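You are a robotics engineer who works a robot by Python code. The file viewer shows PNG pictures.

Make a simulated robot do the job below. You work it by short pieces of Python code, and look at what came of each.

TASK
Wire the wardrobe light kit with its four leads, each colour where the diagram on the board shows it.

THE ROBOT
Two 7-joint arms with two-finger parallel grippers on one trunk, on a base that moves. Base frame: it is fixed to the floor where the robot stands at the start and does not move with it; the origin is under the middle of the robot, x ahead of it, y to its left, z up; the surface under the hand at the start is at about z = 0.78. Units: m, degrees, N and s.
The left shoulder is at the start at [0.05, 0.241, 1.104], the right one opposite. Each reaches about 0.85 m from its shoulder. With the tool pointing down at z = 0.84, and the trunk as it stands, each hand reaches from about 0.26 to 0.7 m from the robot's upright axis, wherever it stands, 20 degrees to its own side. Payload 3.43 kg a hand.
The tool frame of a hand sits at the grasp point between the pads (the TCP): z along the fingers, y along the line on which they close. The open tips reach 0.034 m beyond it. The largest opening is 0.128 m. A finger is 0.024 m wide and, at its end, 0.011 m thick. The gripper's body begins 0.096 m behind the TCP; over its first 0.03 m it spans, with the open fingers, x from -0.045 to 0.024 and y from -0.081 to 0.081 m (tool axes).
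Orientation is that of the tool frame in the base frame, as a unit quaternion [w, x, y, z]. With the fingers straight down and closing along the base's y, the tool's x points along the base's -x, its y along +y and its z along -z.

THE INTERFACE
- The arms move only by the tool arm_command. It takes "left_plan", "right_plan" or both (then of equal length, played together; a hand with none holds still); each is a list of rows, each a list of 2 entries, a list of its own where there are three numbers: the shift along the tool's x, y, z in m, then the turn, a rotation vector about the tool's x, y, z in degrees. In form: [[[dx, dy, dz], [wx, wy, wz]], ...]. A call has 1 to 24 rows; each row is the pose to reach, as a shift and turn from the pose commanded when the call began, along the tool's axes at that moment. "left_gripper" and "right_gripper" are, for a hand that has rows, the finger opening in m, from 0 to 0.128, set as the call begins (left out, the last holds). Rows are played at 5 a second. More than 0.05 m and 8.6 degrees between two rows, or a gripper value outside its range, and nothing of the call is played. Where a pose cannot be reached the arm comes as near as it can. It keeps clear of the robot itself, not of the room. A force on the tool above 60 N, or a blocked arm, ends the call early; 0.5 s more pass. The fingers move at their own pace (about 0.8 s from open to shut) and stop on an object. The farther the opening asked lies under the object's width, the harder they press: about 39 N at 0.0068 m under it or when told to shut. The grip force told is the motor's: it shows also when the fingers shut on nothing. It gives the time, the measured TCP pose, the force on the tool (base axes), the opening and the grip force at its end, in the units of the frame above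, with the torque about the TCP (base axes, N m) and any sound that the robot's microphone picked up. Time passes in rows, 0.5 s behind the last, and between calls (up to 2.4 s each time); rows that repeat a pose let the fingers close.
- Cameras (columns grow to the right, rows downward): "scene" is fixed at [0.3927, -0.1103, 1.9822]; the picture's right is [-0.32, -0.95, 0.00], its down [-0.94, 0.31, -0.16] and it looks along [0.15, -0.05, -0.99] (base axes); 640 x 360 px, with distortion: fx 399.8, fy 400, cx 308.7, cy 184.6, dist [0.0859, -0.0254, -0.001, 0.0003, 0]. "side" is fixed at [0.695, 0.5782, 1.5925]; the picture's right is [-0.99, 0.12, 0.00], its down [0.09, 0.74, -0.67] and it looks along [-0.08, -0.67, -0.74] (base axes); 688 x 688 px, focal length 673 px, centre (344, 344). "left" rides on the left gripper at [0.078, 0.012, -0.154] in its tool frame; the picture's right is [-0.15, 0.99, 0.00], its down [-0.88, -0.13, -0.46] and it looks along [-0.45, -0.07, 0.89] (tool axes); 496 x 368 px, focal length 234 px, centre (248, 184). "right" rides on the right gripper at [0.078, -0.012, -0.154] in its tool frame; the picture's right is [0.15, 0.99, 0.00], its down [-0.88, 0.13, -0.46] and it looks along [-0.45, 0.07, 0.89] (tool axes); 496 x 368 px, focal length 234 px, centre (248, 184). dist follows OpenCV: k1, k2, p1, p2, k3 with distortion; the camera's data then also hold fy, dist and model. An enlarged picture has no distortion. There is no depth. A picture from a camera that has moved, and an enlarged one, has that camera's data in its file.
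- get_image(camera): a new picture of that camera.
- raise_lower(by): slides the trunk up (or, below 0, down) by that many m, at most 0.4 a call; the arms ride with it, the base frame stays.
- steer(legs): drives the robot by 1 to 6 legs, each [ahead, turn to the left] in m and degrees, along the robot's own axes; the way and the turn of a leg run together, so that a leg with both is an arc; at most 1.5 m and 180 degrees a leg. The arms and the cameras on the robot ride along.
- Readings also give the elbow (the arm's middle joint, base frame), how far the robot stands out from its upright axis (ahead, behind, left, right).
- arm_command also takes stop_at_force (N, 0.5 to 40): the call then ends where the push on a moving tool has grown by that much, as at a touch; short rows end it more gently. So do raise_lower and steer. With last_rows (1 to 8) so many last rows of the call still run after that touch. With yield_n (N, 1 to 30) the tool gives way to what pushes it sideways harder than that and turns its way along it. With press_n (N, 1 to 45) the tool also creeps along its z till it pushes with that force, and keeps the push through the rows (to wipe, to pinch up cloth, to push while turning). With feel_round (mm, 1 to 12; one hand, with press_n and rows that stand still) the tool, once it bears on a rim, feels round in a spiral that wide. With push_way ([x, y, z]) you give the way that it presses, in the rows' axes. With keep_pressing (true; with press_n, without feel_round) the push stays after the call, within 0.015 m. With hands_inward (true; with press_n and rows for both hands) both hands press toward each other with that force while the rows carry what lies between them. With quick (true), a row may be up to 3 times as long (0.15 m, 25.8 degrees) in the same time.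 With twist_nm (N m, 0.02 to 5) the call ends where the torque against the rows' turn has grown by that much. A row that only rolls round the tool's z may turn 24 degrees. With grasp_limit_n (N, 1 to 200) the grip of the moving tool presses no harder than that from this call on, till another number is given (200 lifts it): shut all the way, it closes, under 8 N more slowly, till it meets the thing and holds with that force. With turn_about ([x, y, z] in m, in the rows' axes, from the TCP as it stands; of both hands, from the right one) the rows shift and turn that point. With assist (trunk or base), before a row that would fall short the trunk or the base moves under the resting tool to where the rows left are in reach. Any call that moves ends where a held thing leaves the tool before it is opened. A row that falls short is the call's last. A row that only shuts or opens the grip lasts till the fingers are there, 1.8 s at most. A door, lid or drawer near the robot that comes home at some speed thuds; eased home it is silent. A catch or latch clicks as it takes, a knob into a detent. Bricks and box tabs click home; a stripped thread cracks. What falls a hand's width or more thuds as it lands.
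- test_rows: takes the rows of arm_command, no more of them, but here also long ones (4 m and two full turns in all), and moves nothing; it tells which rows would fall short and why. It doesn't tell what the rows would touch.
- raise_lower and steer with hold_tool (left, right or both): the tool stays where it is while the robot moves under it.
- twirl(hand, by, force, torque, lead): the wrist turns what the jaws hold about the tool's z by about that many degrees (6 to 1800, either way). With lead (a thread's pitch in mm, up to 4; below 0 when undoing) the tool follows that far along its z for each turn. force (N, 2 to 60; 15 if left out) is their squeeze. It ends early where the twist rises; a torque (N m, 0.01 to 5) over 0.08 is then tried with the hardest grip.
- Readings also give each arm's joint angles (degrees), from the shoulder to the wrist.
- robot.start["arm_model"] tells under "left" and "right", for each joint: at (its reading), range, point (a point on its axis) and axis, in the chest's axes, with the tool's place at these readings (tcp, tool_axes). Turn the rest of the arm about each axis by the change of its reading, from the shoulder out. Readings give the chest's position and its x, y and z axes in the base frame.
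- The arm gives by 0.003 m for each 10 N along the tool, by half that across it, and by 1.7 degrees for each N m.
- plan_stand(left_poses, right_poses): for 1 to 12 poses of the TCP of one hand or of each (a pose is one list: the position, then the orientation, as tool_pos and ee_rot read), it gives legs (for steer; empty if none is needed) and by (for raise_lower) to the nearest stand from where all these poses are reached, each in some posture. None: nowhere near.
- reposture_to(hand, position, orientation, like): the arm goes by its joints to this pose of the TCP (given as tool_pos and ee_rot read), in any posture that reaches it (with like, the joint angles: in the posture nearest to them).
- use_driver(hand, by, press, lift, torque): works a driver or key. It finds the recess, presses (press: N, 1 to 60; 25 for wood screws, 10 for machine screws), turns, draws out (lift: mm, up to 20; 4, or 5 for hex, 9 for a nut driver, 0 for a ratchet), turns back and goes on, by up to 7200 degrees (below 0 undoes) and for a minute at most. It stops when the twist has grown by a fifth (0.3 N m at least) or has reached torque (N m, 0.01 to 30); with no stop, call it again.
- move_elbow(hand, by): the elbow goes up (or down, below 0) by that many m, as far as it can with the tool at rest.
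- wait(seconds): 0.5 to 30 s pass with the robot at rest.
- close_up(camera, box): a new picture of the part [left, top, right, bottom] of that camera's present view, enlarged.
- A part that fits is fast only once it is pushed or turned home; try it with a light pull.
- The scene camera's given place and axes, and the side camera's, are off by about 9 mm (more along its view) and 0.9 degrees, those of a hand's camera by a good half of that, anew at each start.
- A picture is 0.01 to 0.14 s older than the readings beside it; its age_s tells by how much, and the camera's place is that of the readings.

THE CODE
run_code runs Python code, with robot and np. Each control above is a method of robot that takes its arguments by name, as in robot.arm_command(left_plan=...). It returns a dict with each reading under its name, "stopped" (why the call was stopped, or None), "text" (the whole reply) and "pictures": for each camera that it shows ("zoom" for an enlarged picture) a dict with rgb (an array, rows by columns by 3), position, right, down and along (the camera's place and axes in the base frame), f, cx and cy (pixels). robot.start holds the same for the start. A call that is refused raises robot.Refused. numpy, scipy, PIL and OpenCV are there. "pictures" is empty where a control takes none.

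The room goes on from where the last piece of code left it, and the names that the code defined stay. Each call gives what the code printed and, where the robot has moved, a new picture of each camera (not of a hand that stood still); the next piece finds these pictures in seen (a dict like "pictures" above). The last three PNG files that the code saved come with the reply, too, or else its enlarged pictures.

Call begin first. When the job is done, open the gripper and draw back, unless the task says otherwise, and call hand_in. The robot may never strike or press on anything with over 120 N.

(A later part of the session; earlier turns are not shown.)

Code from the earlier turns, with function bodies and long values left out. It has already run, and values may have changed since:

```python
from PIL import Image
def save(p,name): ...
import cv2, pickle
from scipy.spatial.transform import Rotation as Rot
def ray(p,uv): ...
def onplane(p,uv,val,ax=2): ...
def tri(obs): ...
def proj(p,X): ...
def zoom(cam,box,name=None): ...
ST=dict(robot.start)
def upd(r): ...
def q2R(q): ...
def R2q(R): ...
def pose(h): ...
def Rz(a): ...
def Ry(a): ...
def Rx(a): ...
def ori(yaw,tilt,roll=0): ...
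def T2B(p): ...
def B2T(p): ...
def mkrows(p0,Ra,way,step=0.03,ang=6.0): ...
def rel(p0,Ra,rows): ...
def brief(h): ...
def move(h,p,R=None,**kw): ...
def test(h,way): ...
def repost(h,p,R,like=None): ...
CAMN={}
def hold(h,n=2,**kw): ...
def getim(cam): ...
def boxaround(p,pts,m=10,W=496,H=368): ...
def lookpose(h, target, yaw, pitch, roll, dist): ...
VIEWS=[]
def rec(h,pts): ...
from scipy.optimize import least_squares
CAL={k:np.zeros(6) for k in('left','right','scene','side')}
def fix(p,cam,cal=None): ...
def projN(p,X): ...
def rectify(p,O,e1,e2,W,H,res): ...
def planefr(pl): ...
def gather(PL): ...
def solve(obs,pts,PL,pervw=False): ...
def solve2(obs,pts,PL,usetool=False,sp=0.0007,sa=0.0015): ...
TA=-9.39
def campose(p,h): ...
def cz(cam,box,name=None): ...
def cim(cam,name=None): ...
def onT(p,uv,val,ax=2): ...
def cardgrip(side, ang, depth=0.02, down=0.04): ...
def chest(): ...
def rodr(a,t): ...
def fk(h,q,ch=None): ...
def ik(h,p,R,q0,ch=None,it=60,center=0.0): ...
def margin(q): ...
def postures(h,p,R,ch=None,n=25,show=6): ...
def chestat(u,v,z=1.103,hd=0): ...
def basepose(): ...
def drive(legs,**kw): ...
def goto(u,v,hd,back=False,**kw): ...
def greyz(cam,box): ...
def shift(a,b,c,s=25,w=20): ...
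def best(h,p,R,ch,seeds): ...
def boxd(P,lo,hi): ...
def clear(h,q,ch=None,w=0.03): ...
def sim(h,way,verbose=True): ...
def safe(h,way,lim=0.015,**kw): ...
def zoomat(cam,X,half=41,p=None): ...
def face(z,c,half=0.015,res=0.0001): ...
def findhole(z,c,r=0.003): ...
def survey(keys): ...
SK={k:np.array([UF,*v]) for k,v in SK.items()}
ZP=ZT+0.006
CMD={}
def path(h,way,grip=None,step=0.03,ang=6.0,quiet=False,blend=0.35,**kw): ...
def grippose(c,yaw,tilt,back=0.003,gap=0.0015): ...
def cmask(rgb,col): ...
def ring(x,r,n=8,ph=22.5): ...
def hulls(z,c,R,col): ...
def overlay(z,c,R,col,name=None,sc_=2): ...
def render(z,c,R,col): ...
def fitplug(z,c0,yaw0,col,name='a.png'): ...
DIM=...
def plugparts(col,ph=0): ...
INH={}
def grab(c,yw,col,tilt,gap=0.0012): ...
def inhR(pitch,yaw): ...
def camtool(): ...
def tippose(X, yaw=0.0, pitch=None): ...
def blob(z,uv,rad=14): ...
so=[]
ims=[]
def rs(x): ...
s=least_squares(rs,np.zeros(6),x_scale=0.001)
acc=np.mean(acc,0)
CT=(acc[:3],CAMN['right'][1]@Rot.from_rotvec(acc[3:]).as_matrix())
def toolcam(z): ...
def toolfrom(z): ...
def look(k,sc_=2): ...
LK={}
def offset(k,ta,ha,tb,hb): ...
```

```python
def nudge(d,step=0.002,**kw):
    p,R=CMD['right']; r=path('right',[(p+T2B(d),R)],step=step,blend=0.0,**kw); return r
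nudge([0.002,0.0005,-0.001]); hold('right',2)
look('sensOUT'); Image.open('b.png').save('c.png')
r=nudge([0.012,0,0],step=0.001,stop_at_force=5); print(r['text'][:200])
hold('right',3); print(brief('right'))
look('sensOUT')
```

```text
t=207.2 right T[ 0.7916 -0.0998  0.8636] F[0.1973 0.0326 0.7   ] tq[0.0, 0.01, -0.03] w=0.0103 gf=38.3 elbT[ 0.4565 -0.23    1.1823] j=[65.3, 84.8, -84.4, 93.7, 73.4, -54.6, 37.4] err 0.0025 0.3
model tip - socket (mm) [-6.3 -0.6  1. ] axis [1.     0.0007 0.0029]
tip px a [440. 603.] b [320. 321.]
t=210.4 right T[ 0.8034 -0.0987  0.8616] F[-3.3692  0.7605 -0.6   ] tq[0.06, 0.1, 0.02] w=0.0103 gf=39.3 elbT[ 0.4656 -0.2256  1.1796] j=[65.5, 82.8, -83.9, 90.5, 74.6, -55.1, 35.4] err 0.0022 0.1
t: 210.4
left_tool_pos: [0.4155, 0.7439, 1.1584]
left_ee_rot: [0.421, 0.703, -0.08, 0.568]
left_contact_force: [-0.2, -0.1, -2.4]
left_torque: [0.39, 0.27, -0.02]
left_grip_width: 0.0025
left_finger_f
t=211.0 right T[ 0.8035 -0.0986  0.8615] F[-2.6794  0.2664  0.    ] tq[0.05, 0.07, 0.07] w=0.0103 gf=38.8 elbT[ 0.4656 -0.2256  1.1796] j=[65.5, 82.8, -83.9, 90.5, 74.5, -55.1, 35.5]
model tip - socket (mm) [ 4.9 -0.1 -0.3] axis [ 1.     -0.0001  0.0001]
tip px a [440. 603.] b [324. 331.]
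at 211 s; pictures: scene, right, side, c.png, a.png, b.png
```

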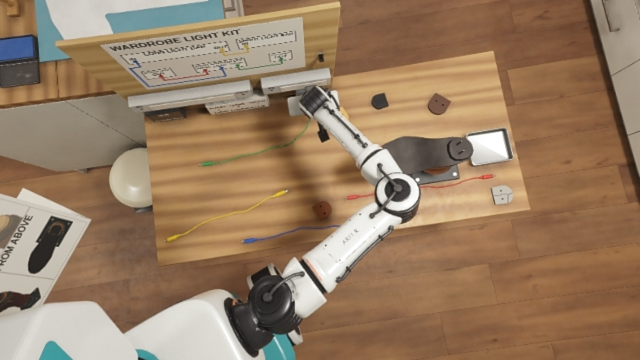

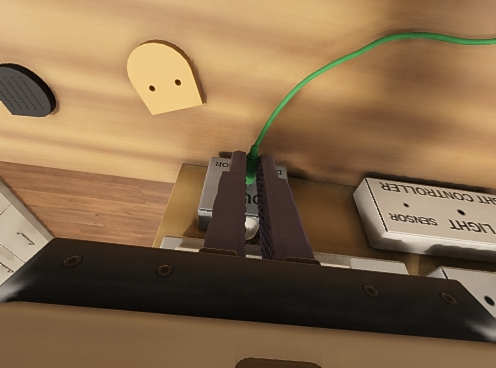

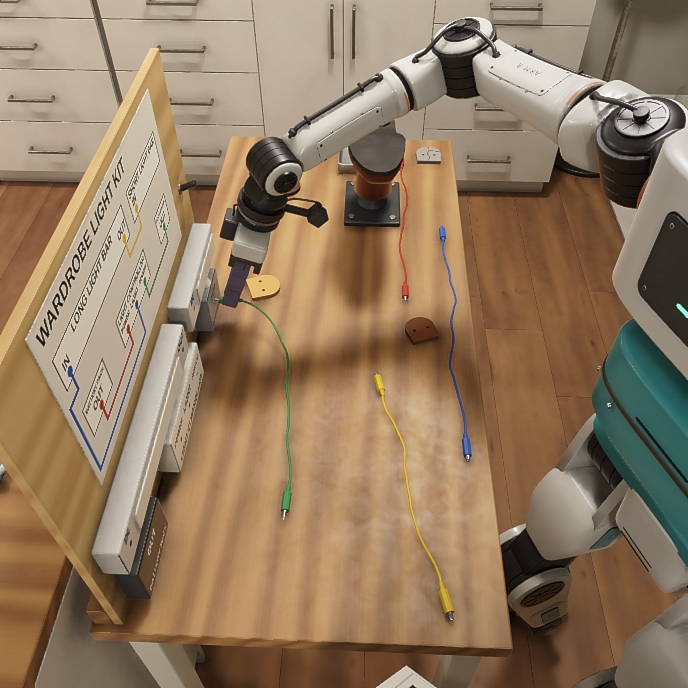

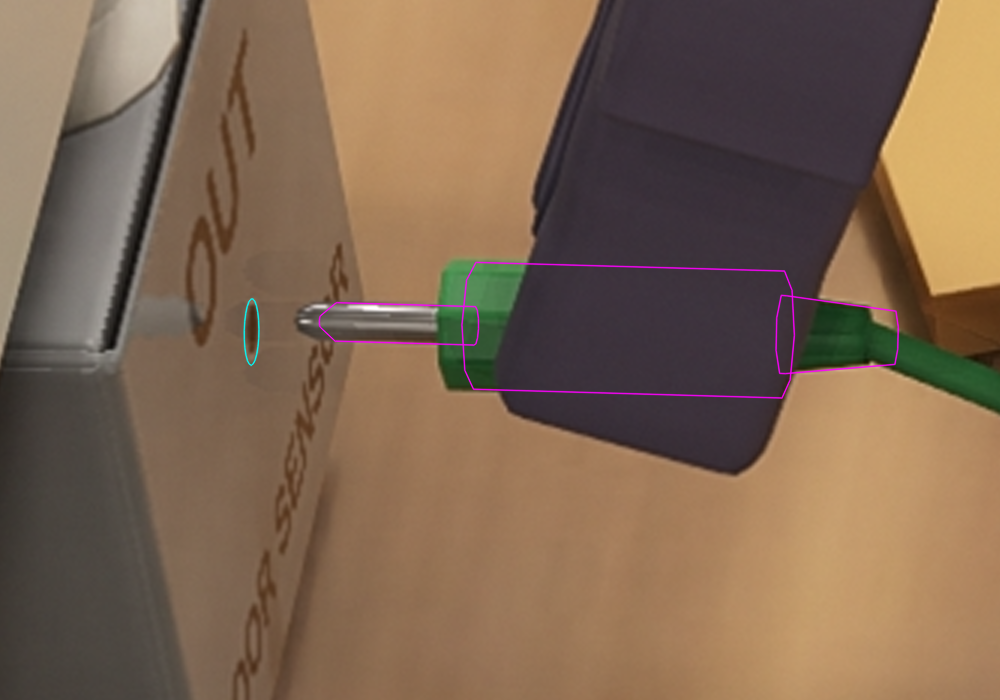

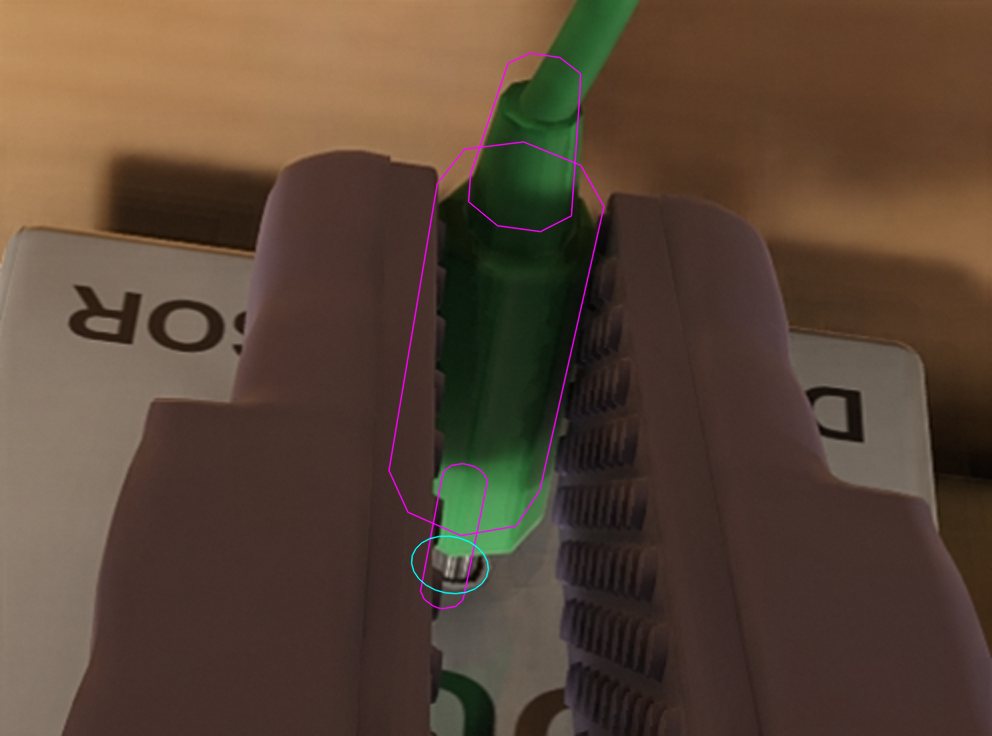

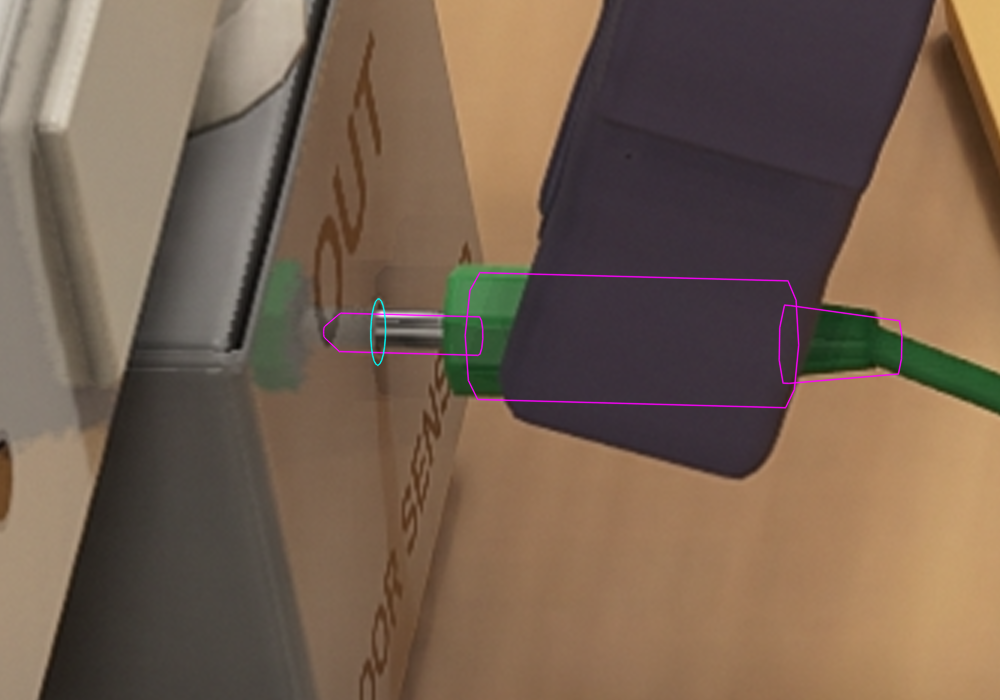

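```python
def extra(r):
    keys=('left_','right_','trunk','robot x','stands','chest','t:','right joints','left joints')
    return [l for l in r['text'].split('\n') if not l.startswith(keys)]
r=nudge([0.011,0,0],step=0.001,stop_at_force=14); print(extra(r))
r=hold('right',3); print(brief('right'),extra(r))
look('sensOUT')
```

```text
!! heard: snap
t=213.6 right T[ 0.8105 -0.0992  0.8627] F[-8.909  1.162  0.8  ] tq[0.05, 0.23, -0.01] w=0.0103 gf=38.6 elbT[ 0.473  -0.2209  1.1756] j=[65.8, 81.1, -83.4, 87.9, 75.4, -56.1, 33.9] err 0.0059 0.8
['heard: snap']
t=214.3 right T[ 0.8106 -0.0992  0.8627] F[-9.0744  0.3238  0.9   ] tq[0.06, 0.23, 0.04] w=0.0103 gf=39.2 elbT[ 0.473  -0.2209  1.1756] j=[65.8, 81.1, -83.4, 87.9, 75.4, -56.1, 33.9] []
model tip - socket (mm) [11.6  0.1 -0.6] axis [ 0.9999  0.0011 -0.0108]
tip px a [440. 603.] b [323. 334.]
at 214 s; pictures: scene, right, side, a.png, b.png
```

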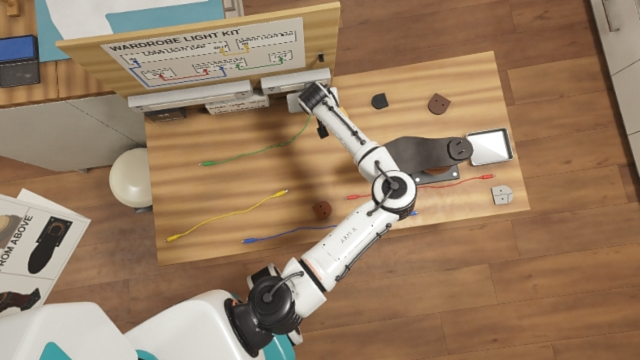

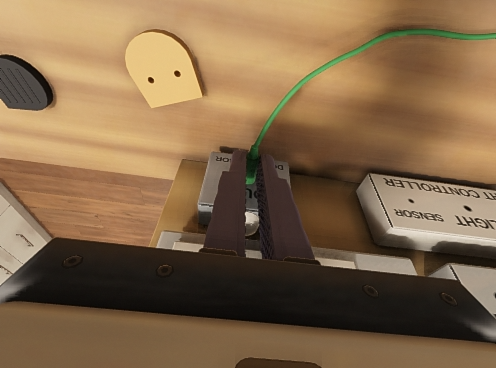

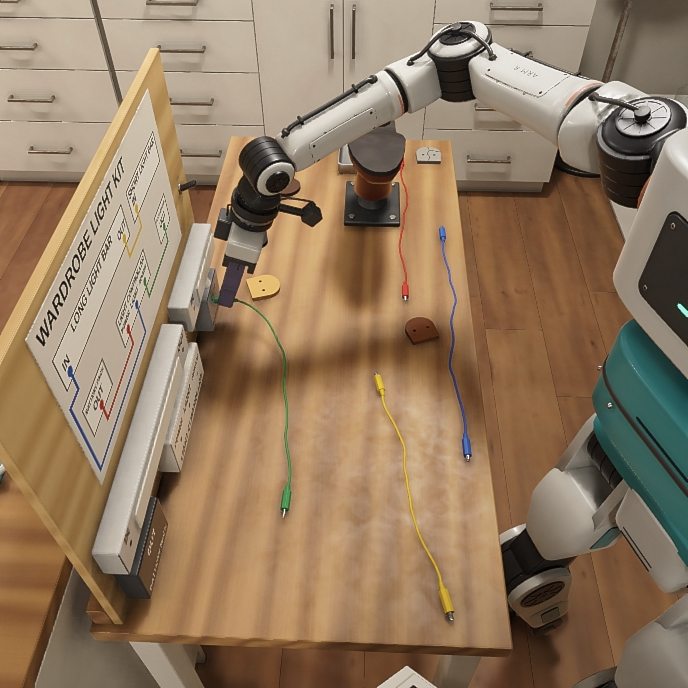

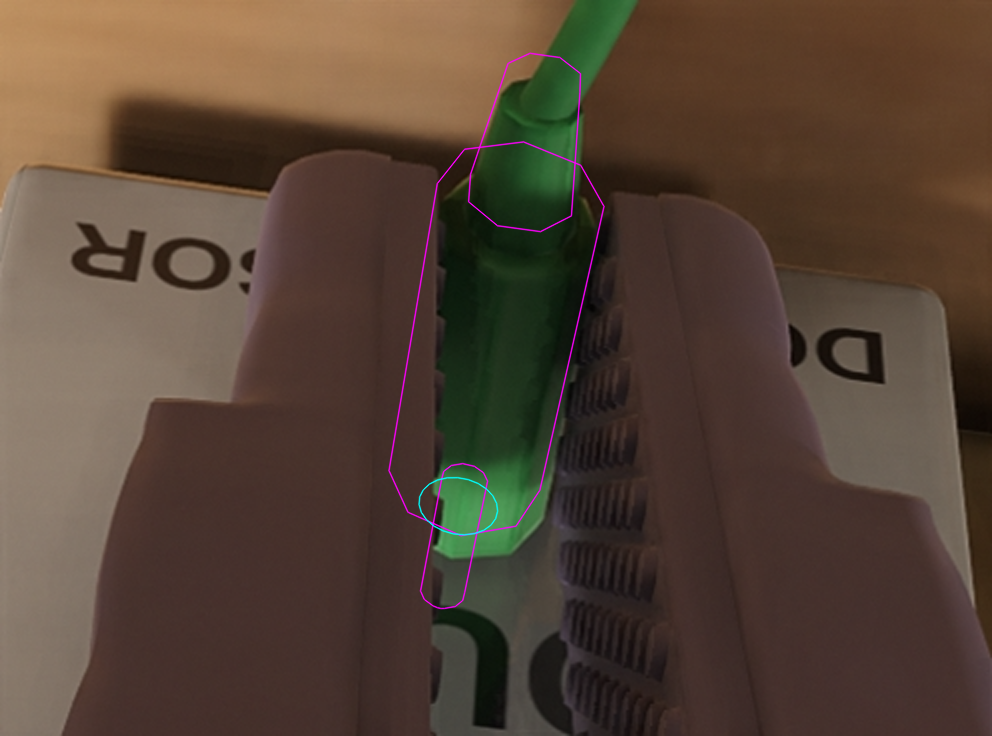

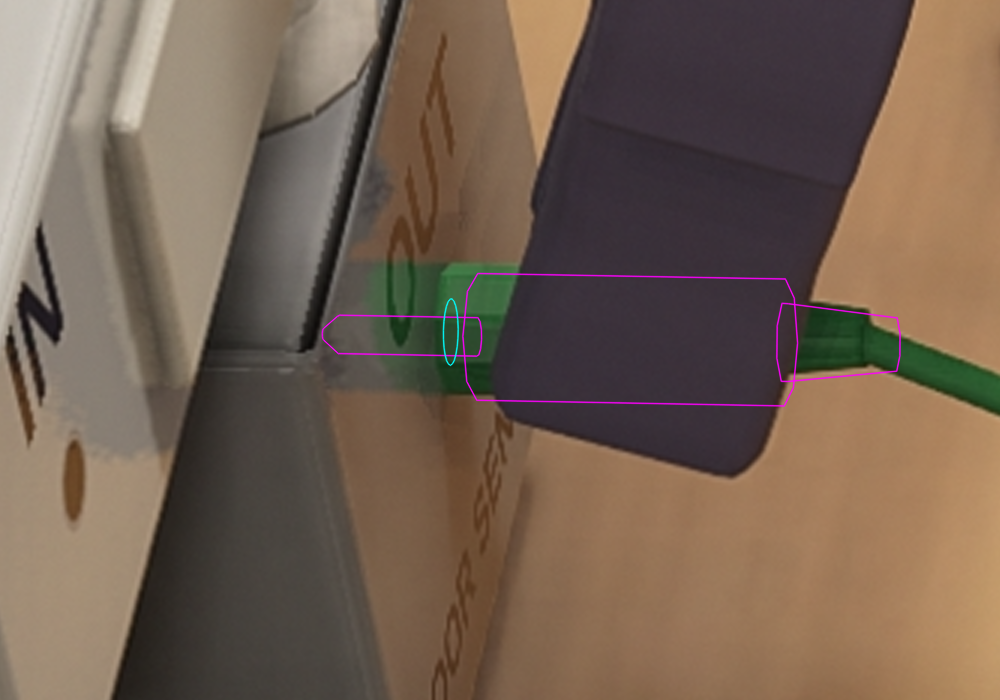

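```python
def F(): 
    r=hold('right',4); return B2T(ST['right_contact_force']),extra(r)
nudge([-0.0055,0,0],step=0.001,quiet=True); print('pull',F(),B2T(pose('right')[0]))
nudge([0.004,0,0],step=0.001,quiet=True); print('push',F(),B2T(pose('right')[0]))
nudge([-0.0022,0,0],step=0.001,quiet=True); print('rest',F())
r=hold('right',4,right_gripper=0.026); print(extra(r))
p,R=CMD['right']
move('right',p-0.04*R[:,2]+T2B([-0.01,0,0]),R,step=0.01)
zs_=zoomat('side',T2B(SK['sensOUT']-[0.02,0,0]),half=57); save(zs_,'a.png')
sdn=cim('side'); c0=onT(sdn,(286,500),ZP); z=zoomat('side',T2B(c0),half=57); c,yw=fitplug(z,c0,92,'green','b.png')
```

```text
pull (array([ 0.6246, -0.0994, -3.    ]), []) [ 0.8102 -0.0992  0.8624]
t=217.5 right T[ 0.8105 -0.0993  0.8627] F[-7.7414  1.4565  0.6   ] tq[0.06, 0.18, 0.04] w=0.0103 gf=39.3 elbT[ 0.4714 -0.2224  1.1789] j=[65.6, 81.3, -83.3, 88.1, 75.3, -55.7, 34.1] err 0.0045 0.2
push (array([-7.4625,  0.9958, -0.4   ]), []) [ 0.8105 -0.0993  0.8627]
rest (array([-2.646 ,  0.6774, -0.6   ]), [])
[]
t=222.9 right T[ 0.7876 -0.099   0.8994] F[ 0.0489 -0.296  -0.3   ] tq[0.01, 0.03, 0.0] w=0.0267 gf=0.0 elbT[ 0.4464 -0.2335  1.1933] j=[67.4, 87.2, -80.7, 96.7, 75.2, -60.5, 36.1] err 0.0016 0.1
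plug green [0.6928 0.2365 0.7868] yaw 88.3 fill 0.92
at 223 s; pictures: scene, right, side, a.png, b.png
```

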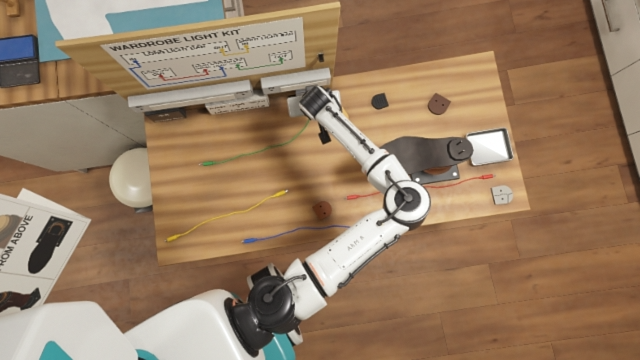

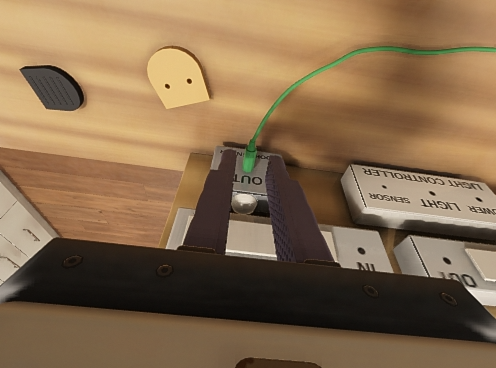

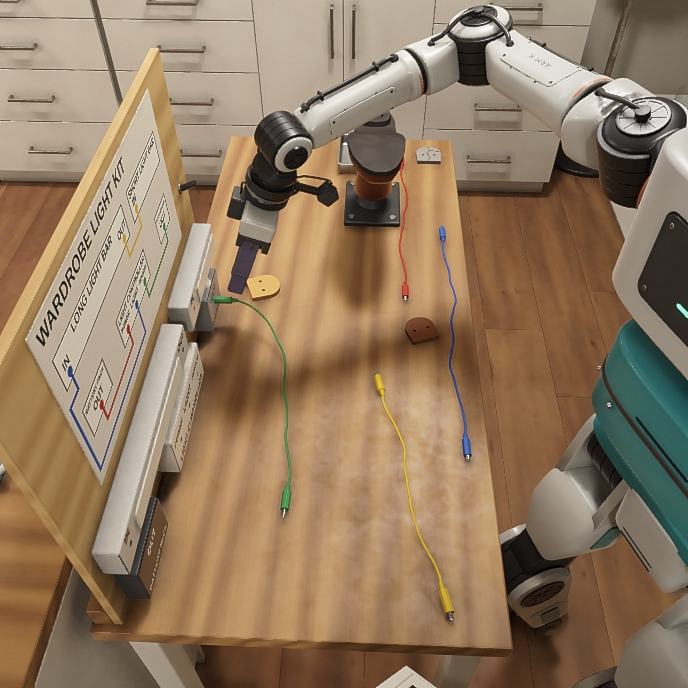

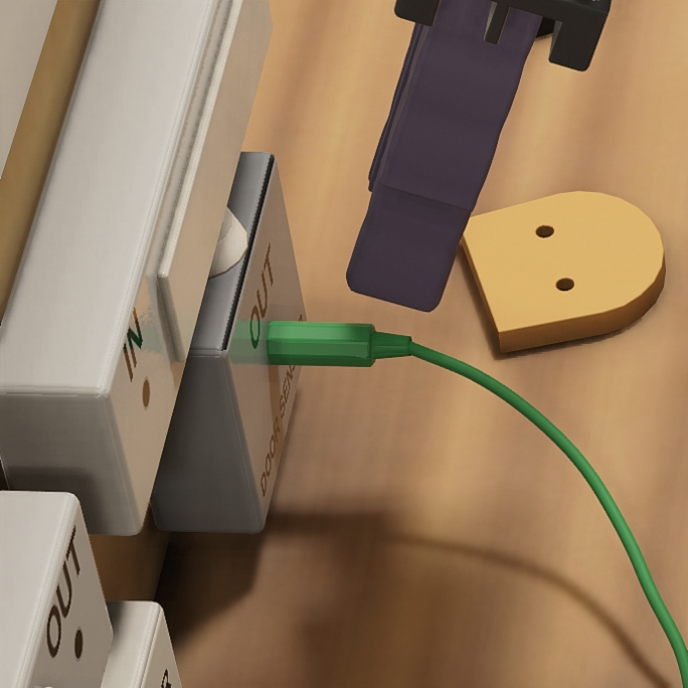

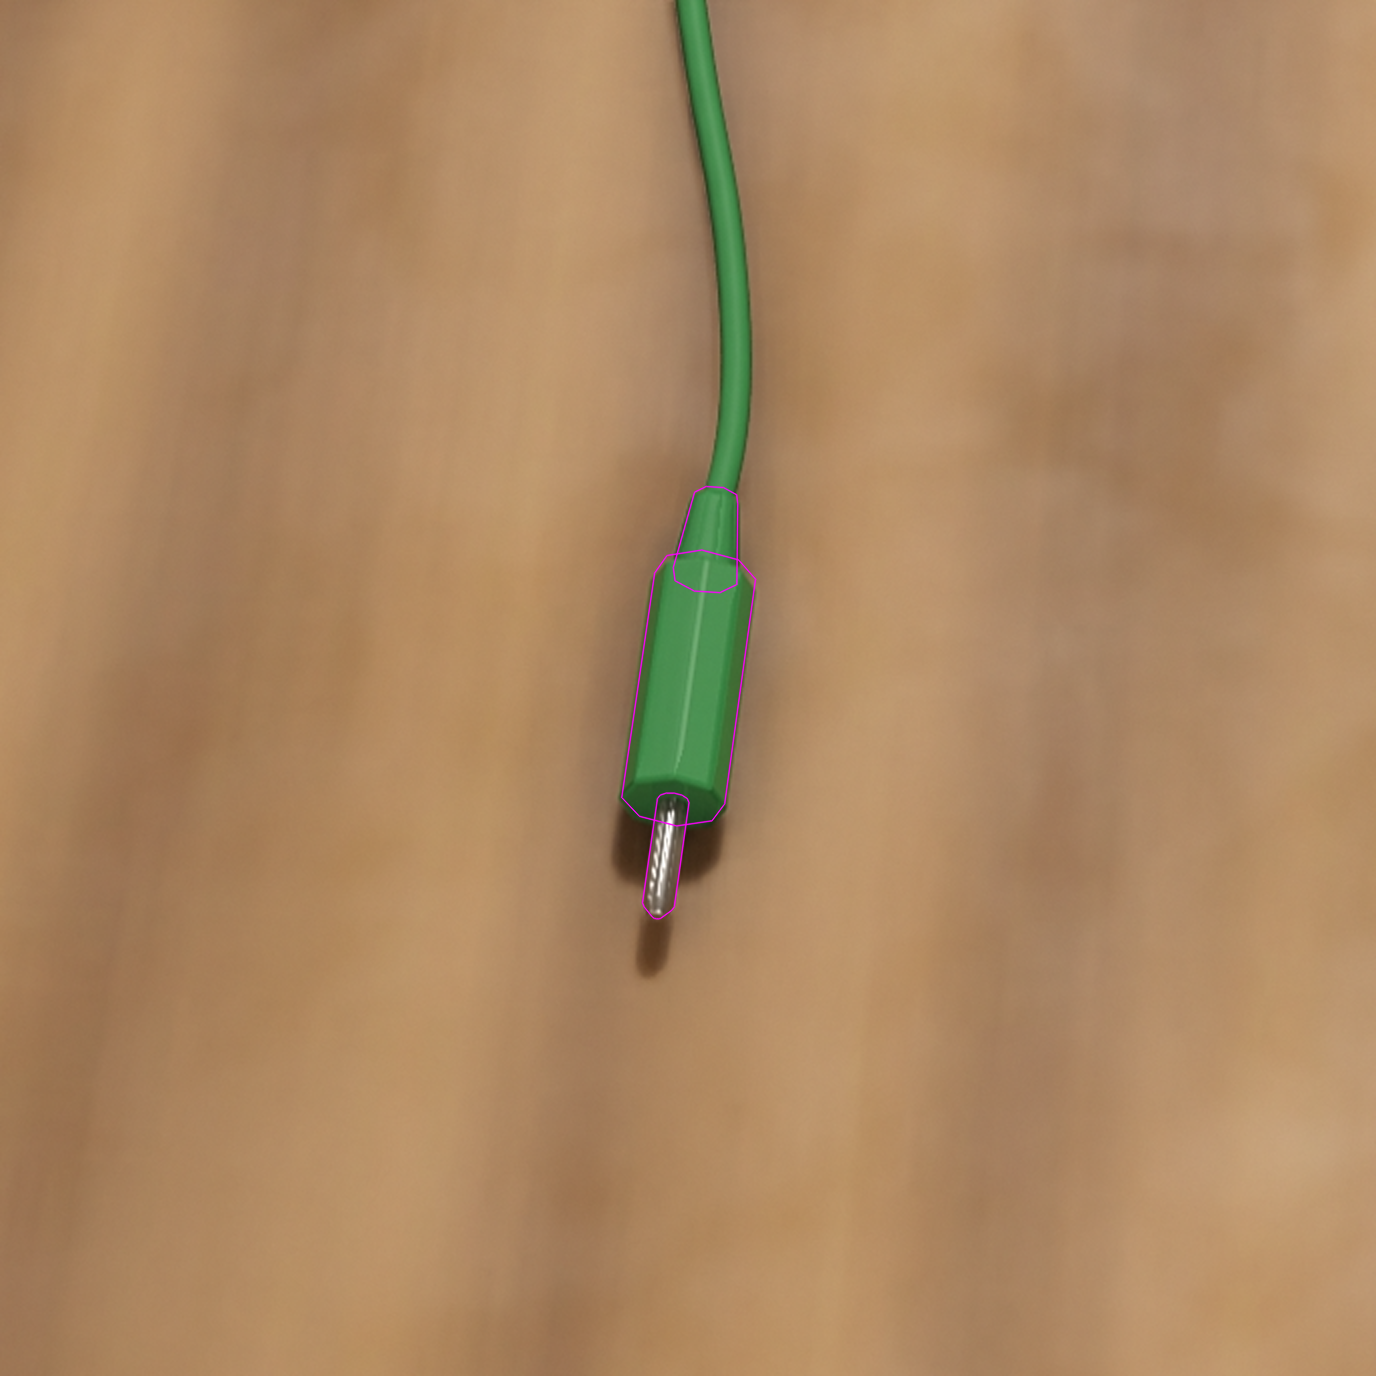

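```python
def hover(c,yw,col,tilt,via=[],op=0.028):
    pg,R=grippose(c,yw,tilt)
    safe('right',via+[(pg-0.03*R[:,2],R)],grip=op); hold('right',2)
    z=zoomat('right',T2B(c)); c2,yw2=fitplug(z,c,yw,col,'a.png'); return c2,yw2
TILT=16
c,yw=hover(c,yw,'green',TILT,via=[(T2B([0.72,0.05,0.92]),ori(TA+30,18)),(T2B([0.69,0.2,0.90]),ori(TA+80,16))])
```

```text
sim end q [ 67.  54. -83. 100.  81. -66. -22.] minmargin 28 err 0.0000 worst (0.043, 'body', 'switch') end [(0.056, 'body', 'bars'), (0.082, 'body', 'low')]
t=226.8 right T[0.6921 0.2164 0.8496] F[-0.296  -0.0489 -0.3   ] tq[0.01, -0.01, -0.02] w=0.0286 gf=0.1 elbT[ 0.5624 -0.1189  1.1264] j=[68.2, 54.4, -83.8, 99.9, 81.8, -65.9, -22.3] err 0.0028 0.3
   clear [(0.057, 'body', 'bars'), (0.083, 'body', 'low')]
plug green [0.6927 0.2374 0.7868] yaw 88.3 fill 0.95
at 227 s; pictures: scene, right, side, a.png
```

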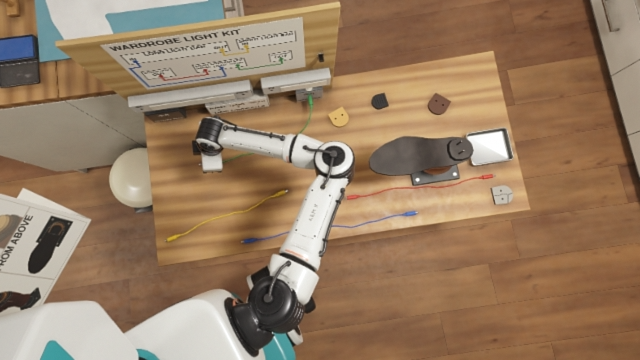

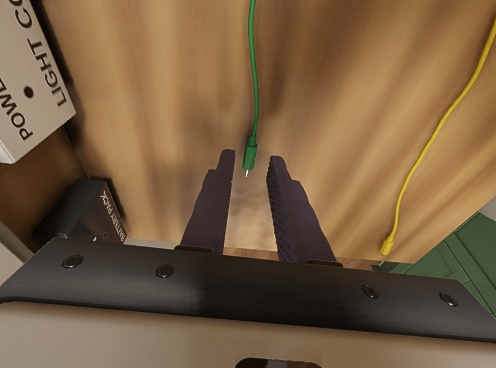

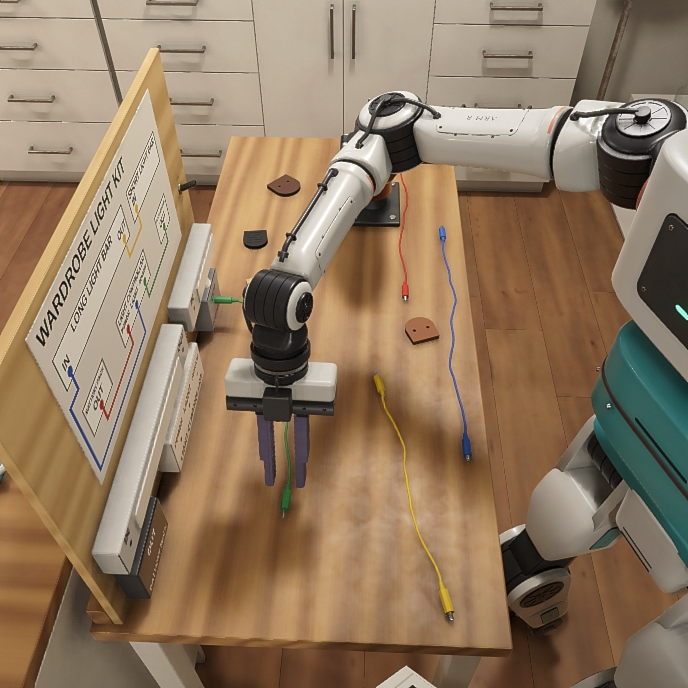

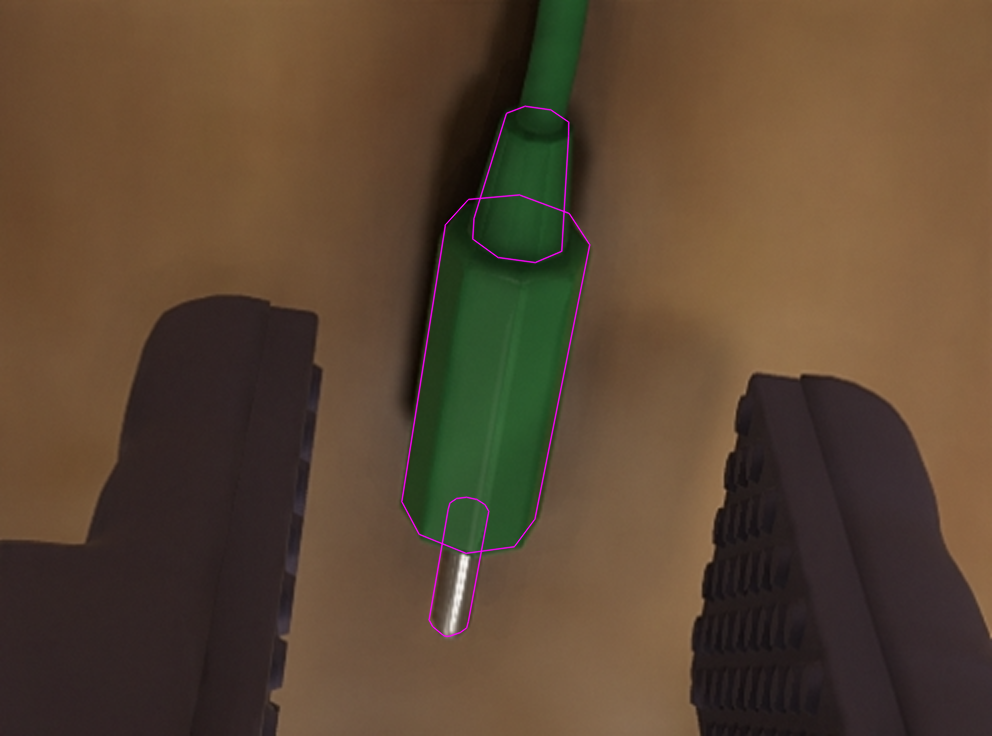

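```python
def grab(c,yw,col,tilt,gap=0.0006):
    pg,R=grippose(c,yw,tilt,back=0.003,gap=gap)
    r=move('right',pg-0.008*R[:,2],R,step=0.01,quiet=True)
    r=move('right',pg,R,step=0.002,stop_at_force=4)
    hold('right',2)
    z=cz('right',[210,130,292,191]); c2,yw2=fitplug(z,c,yw,col,None); p,Rm=toolfrom(z)
    cl=Rm.T@(T2B(c2)-p); print('in hand before closing',cl); cl[1]=0.0012
    r=hold('right',5,right_gripper=0.0); print(brief('right'))
    INH.update(c=cl,pitch=tilt,yaw=0.,col=col)
    return pg,R
pg,Rg_=grab(c,yw,'green',TILT)
safe('right',[(pg+T2B([0,-0.01,0.04]),Rg_),tippose([0.75,0.17,0.8313],50),tippose([0.79,0.08,0.8313],10),tippose(SK['SENSOR']-[0.025,0,0])],step=0.02,ang=5)
move('right',*tippose(SK['SENSOR']+[-0.006,0.0,0.0]),step=0.005); hold('right',2)
look('SENSOR')
```

```text
t=229.6 right T[0.6946 0.2243 0.8174] F[-0.3946 -0.0653 -0.1   ] tq[-0.03, 0.01, 0.03] w=0.0286 gf=0.0 elbT[ 0.562  -0.1036  1.1163] j=[65.3, 51.5, -84.8, 96.5, 78.8, -62.7, -22.3] err 0.0014 0.3
plug green [0.693  0.2358 0.7868] yaw 88.2 fill 0.95
in hand before closing [-0.0038  0.0028  0.0337]
t=231.9 right T[0.6948 0.2243 0.8177] F[ 0.181   0.1313 -0.4   ] tq[0.01, -0.01, 0.0] w=0.0107 gf=39.4 elbT[ 0.562  -0.1036  1.1163] j=[65.3, 51.5, -84.8, 96.5, 78.8, -62.8, -22.3]
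sim end q [ 66.  68. -80. 101.  65. -71.  59.] minmargin 37 err 0.0000 worst (0.042, 'body', 'bars') end [(0.048, 'body', 'bars'), (0.076, 'body', 'board')]
t=236.7 right T[0.7742 0.0587 0.8625] F[-0.3449  0.247  -0.1   ] tq[-0.02, 0.0, -0.02] w=0.0107 gf=38.7 elbT[ 0.5229 -0.1748  1.1461] j=[67.0, 67.4, -81.1, 100.4, 65.1, -70.7, 58.7] err 0.0015 0.2
   clear [(0.048, 'body', 'bars'), (0.076, 'body', 'board')]
t=237.9 right T[0.7929 0.0576 0.8623] F[-0.9377 -0.4591 -1.2   ] tq[0.03, 0.0, 0.01] w=0.0107 gf=38.6 elbT[ 0.5295 -0.1626  1.1466] j=[67.5, 65.2, -80.5, 95.4, 66.1, -70.6, 55.9] err 0.0006 0.3
model tip - socket (mm) [-6.9 -0.  -0.2] axis [ 1.     -0.0044 -0.0003]
tip px a [439. 640.] b [319. 330.]
at 238 s; pictures: scene, right, side, a.png, b.png
```

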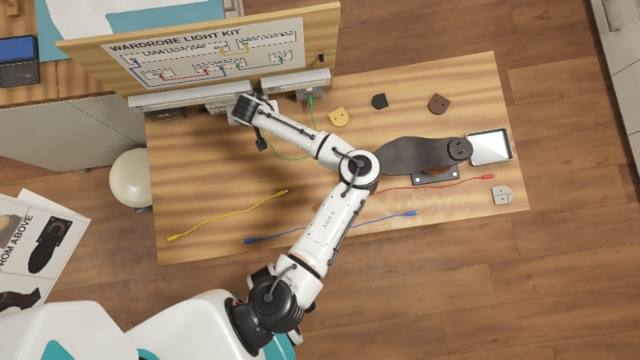

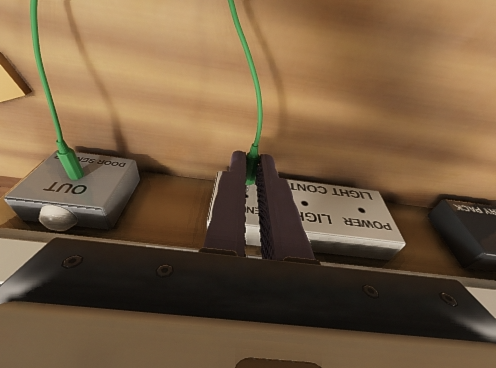

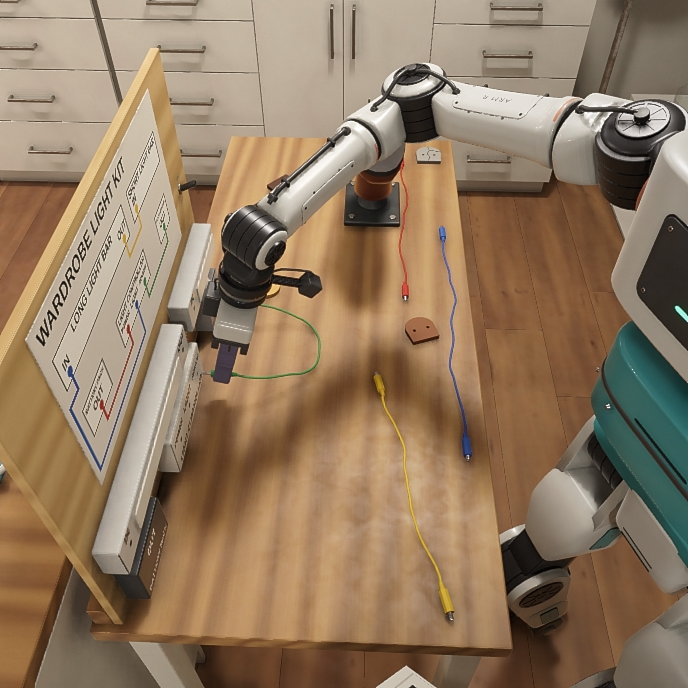

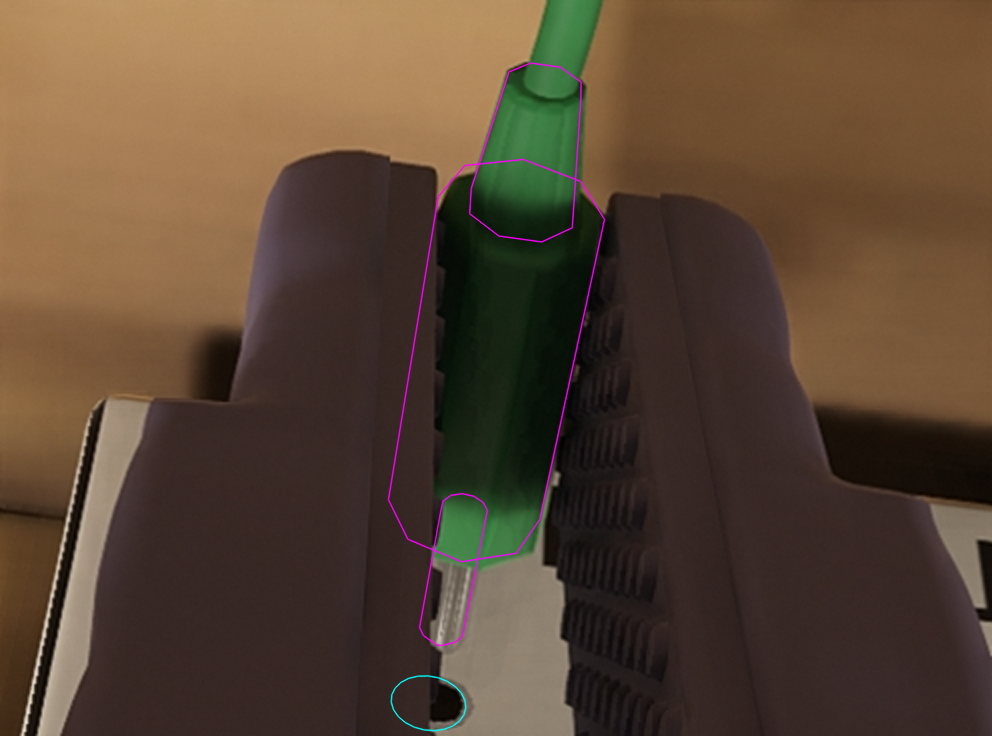

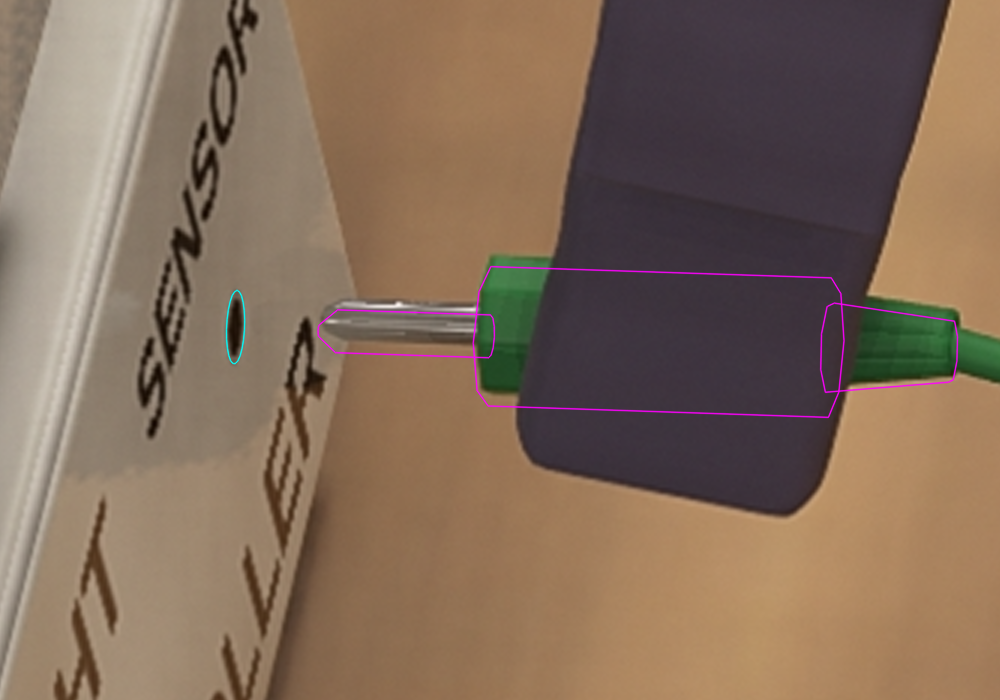

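```python
def insert(k,dl):
    lp=DIM[INH['col']][3]
    nudge([-dl[0]-0.003,-dl[1],-dl[2]],step=0.002,quiet=True); hold('right',2)
    u0=np.mean([B2T(pose('right')[0])[0]])
    r=nudge([0.009,0,0],step=0.001,stop_at_force=6,quiet=True); f,e=F(); print('entry',r['stopped'],f,e,'advance',B2T(pose('right')[0])[0]-u0)
    if r['stopped'] or f[0]<-5.5: return False
    r=nudge([lp-0.006+0.0045,0,0],step=0.001,stop_at_force=16,quiet=True); f,e=F(); print('home',r['stopped'],extra(r),f,e,'advance',B2T(pose('right')[0])[0]-u0)
    return True
dl=offset('SENSOR',(441,647),(440,704),(320,319),(235,327))
print(insert('SENSOR',dl)); look('SENSOR')
```

```text
tip - hole (mm) [-6.92 -0.78  0.4 ] res px [-0.  0.  0.  0.]
entry None [-3.6815  0.8102 -1.8   ] [] advance 0.007921596957912946
!! heard: snap
t=246.0 right T[0.8143 0.0576 0.8609] F[-8.8452 -0.4492 -1.5   ] tq[0.02, 0.35, 0.03] w=0.0106 gf=38.8 elbT[ 0.5446 -0.1513  1.139 ] j=[68.2, 62.0, -79.8, 88.7, 68.0, -71.0, 51.5] err 0.0041 0.9
home None ['heard: snap'] [-8.7955 -0.1369 -0.5   ] [] advance 0.017095447418708054
True
model tip - socket (mm) [14.8  0.2 -1.8] axis [ 0.9998 -0.0014 -0.0151]
tip px a [439. 640.] b [312. 337.]
at 247 s; pictures: scene, right, side, a.png, b.png
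```

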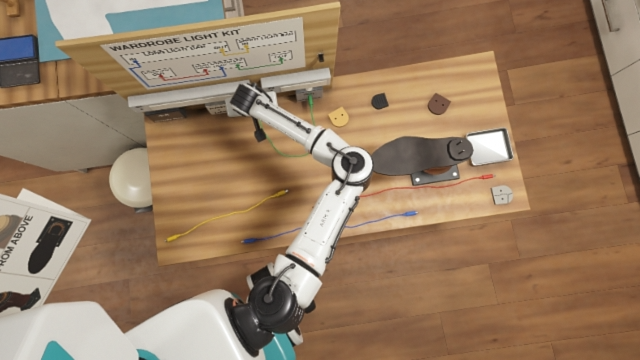

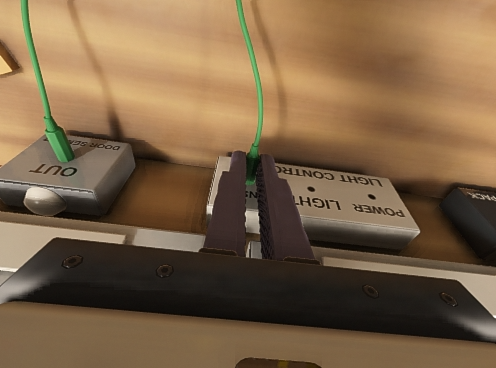

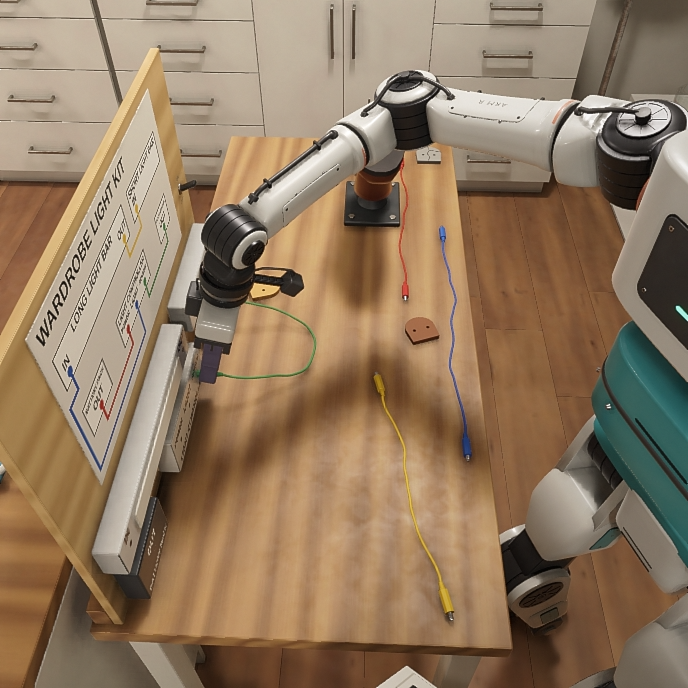

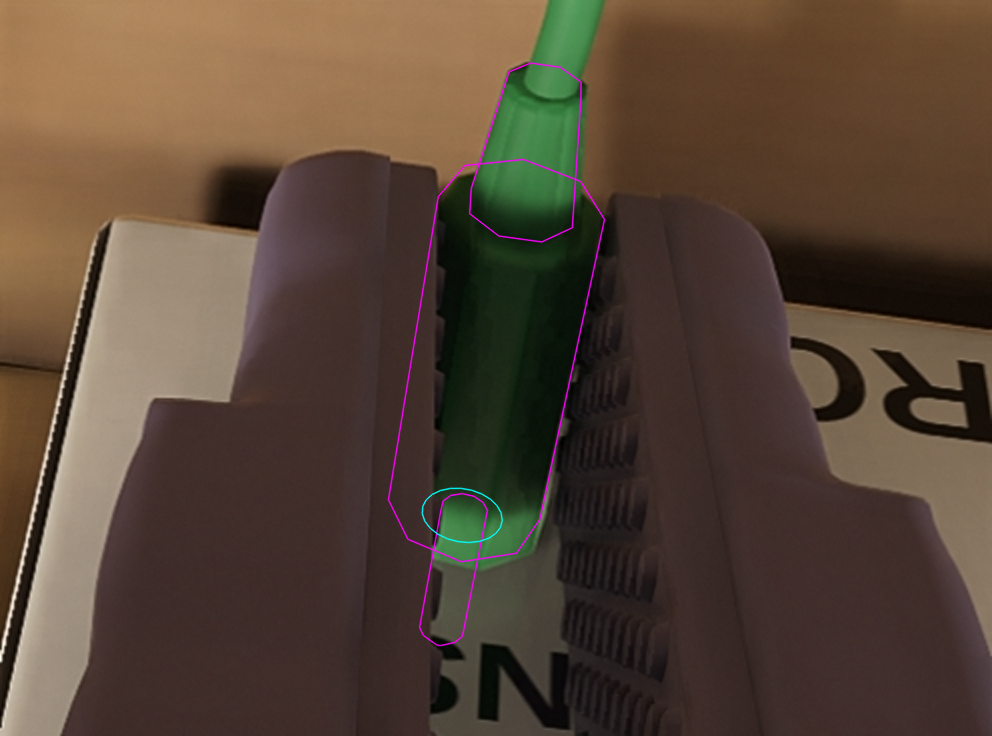

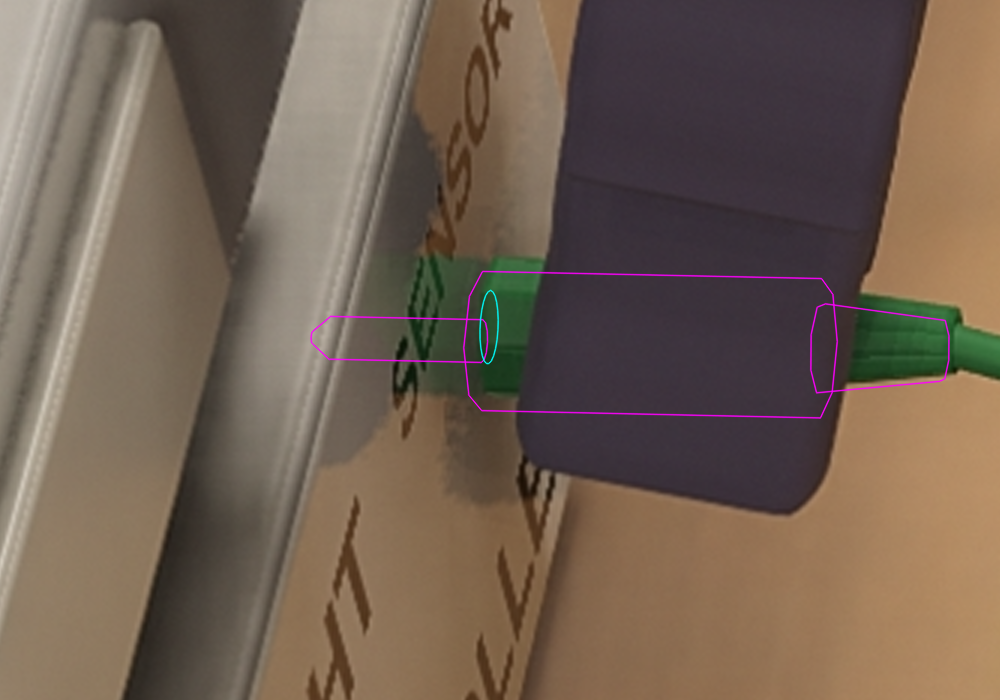

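```python
def release(op=0.026,pull=0.0055):
    nudge([-pull,0,0],step=0.001,quiet=True); print('pull',F(),B2T(pose('right')[0]))
    nudge([pull-0.001,0,0],step=0.001,quiet=True); print('push',F(),B2T(pose('right')[0]))
    nudge([-0.0025,0,0],step=0.001,quiet=True); print('rest',F())
    r=hold('right',4,right_gripper=op); print(extra(r))
    p,R=CMD['right']
    move('right',p-0.045*R[:,2]+T2B([-0.012,0,0]),R,step=0.01)
release()
save(zoomat('side',T2B(SK['SENSOR']-[0.02,0.03,0]),half=80),'c.png')
z=zoomat('side',T2B([0.5247,-0.178,ZP]),half=57); c,yw=fitplug(z,[0.5247,-0.178],90,'red','b.png')
pg1,Rg1=grippose(c,yw-180,35,back=0)
way=[(T2B([0.68,0.05,0.95]),ori(TA-20,20)),(T2B([0.57,-0.04,0.92]),ori(TA-80,30)),(pg1-0.05*Rg1[:,2],Rg1),(pg1,Rg1)]
sim('right',way); print(test('right',way))
```

```text
pull (array([ 0.3449, -0.247 , -3.6   ]), []) [0.8141 0.0578 0.8606]
t=250.1 right T[0.8144 0.0577 0.8608] F[-7.3156  0.1079 -0.4   ] tq[0.05, 0.22, 0.04] w=0.0106 gf=39.8 elbT[ 0.5438 -0.1505  1.1388] j=[68.0, 62.1, -79.7, 88.9, 67.7, -70.8, 51.8] err 0.0031 0.7
push (array([-6.2964,  0.0737, -1.9   ]), []) [0.8144 0.0577 0.8608]
rest (array([-2.1356,  1.2686, -3.2   ]), [])
[]
t=255.8 right T[0.7908 0.0573 0.9056] F[-0.0823 -0.115   0.8   ] tq[0.01, 0.03, 0.0] w=0.0255 gf=0.2 elbT[ 0.5323 -0.1692  1.1579] j=[71.9, 66.8, -79.1, 98.1, 69.2, -75.9, 55.0] err 0.0011 0.2
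plug red [ 0.524  -0.18    0.7868] yaw 88.8 fill 0.75
sim end q [ 50.  91. -96. 129.  47. -89. 165.] minmargin 4 err 0.0000 worst (0.054, 'body', 'boot') end [(0.054, 'body', 'boot'), (0.061, 'fore', 'boot')]
every row is in reach
at 256 s; pictures: scene, right, side, c.png, b.png
```

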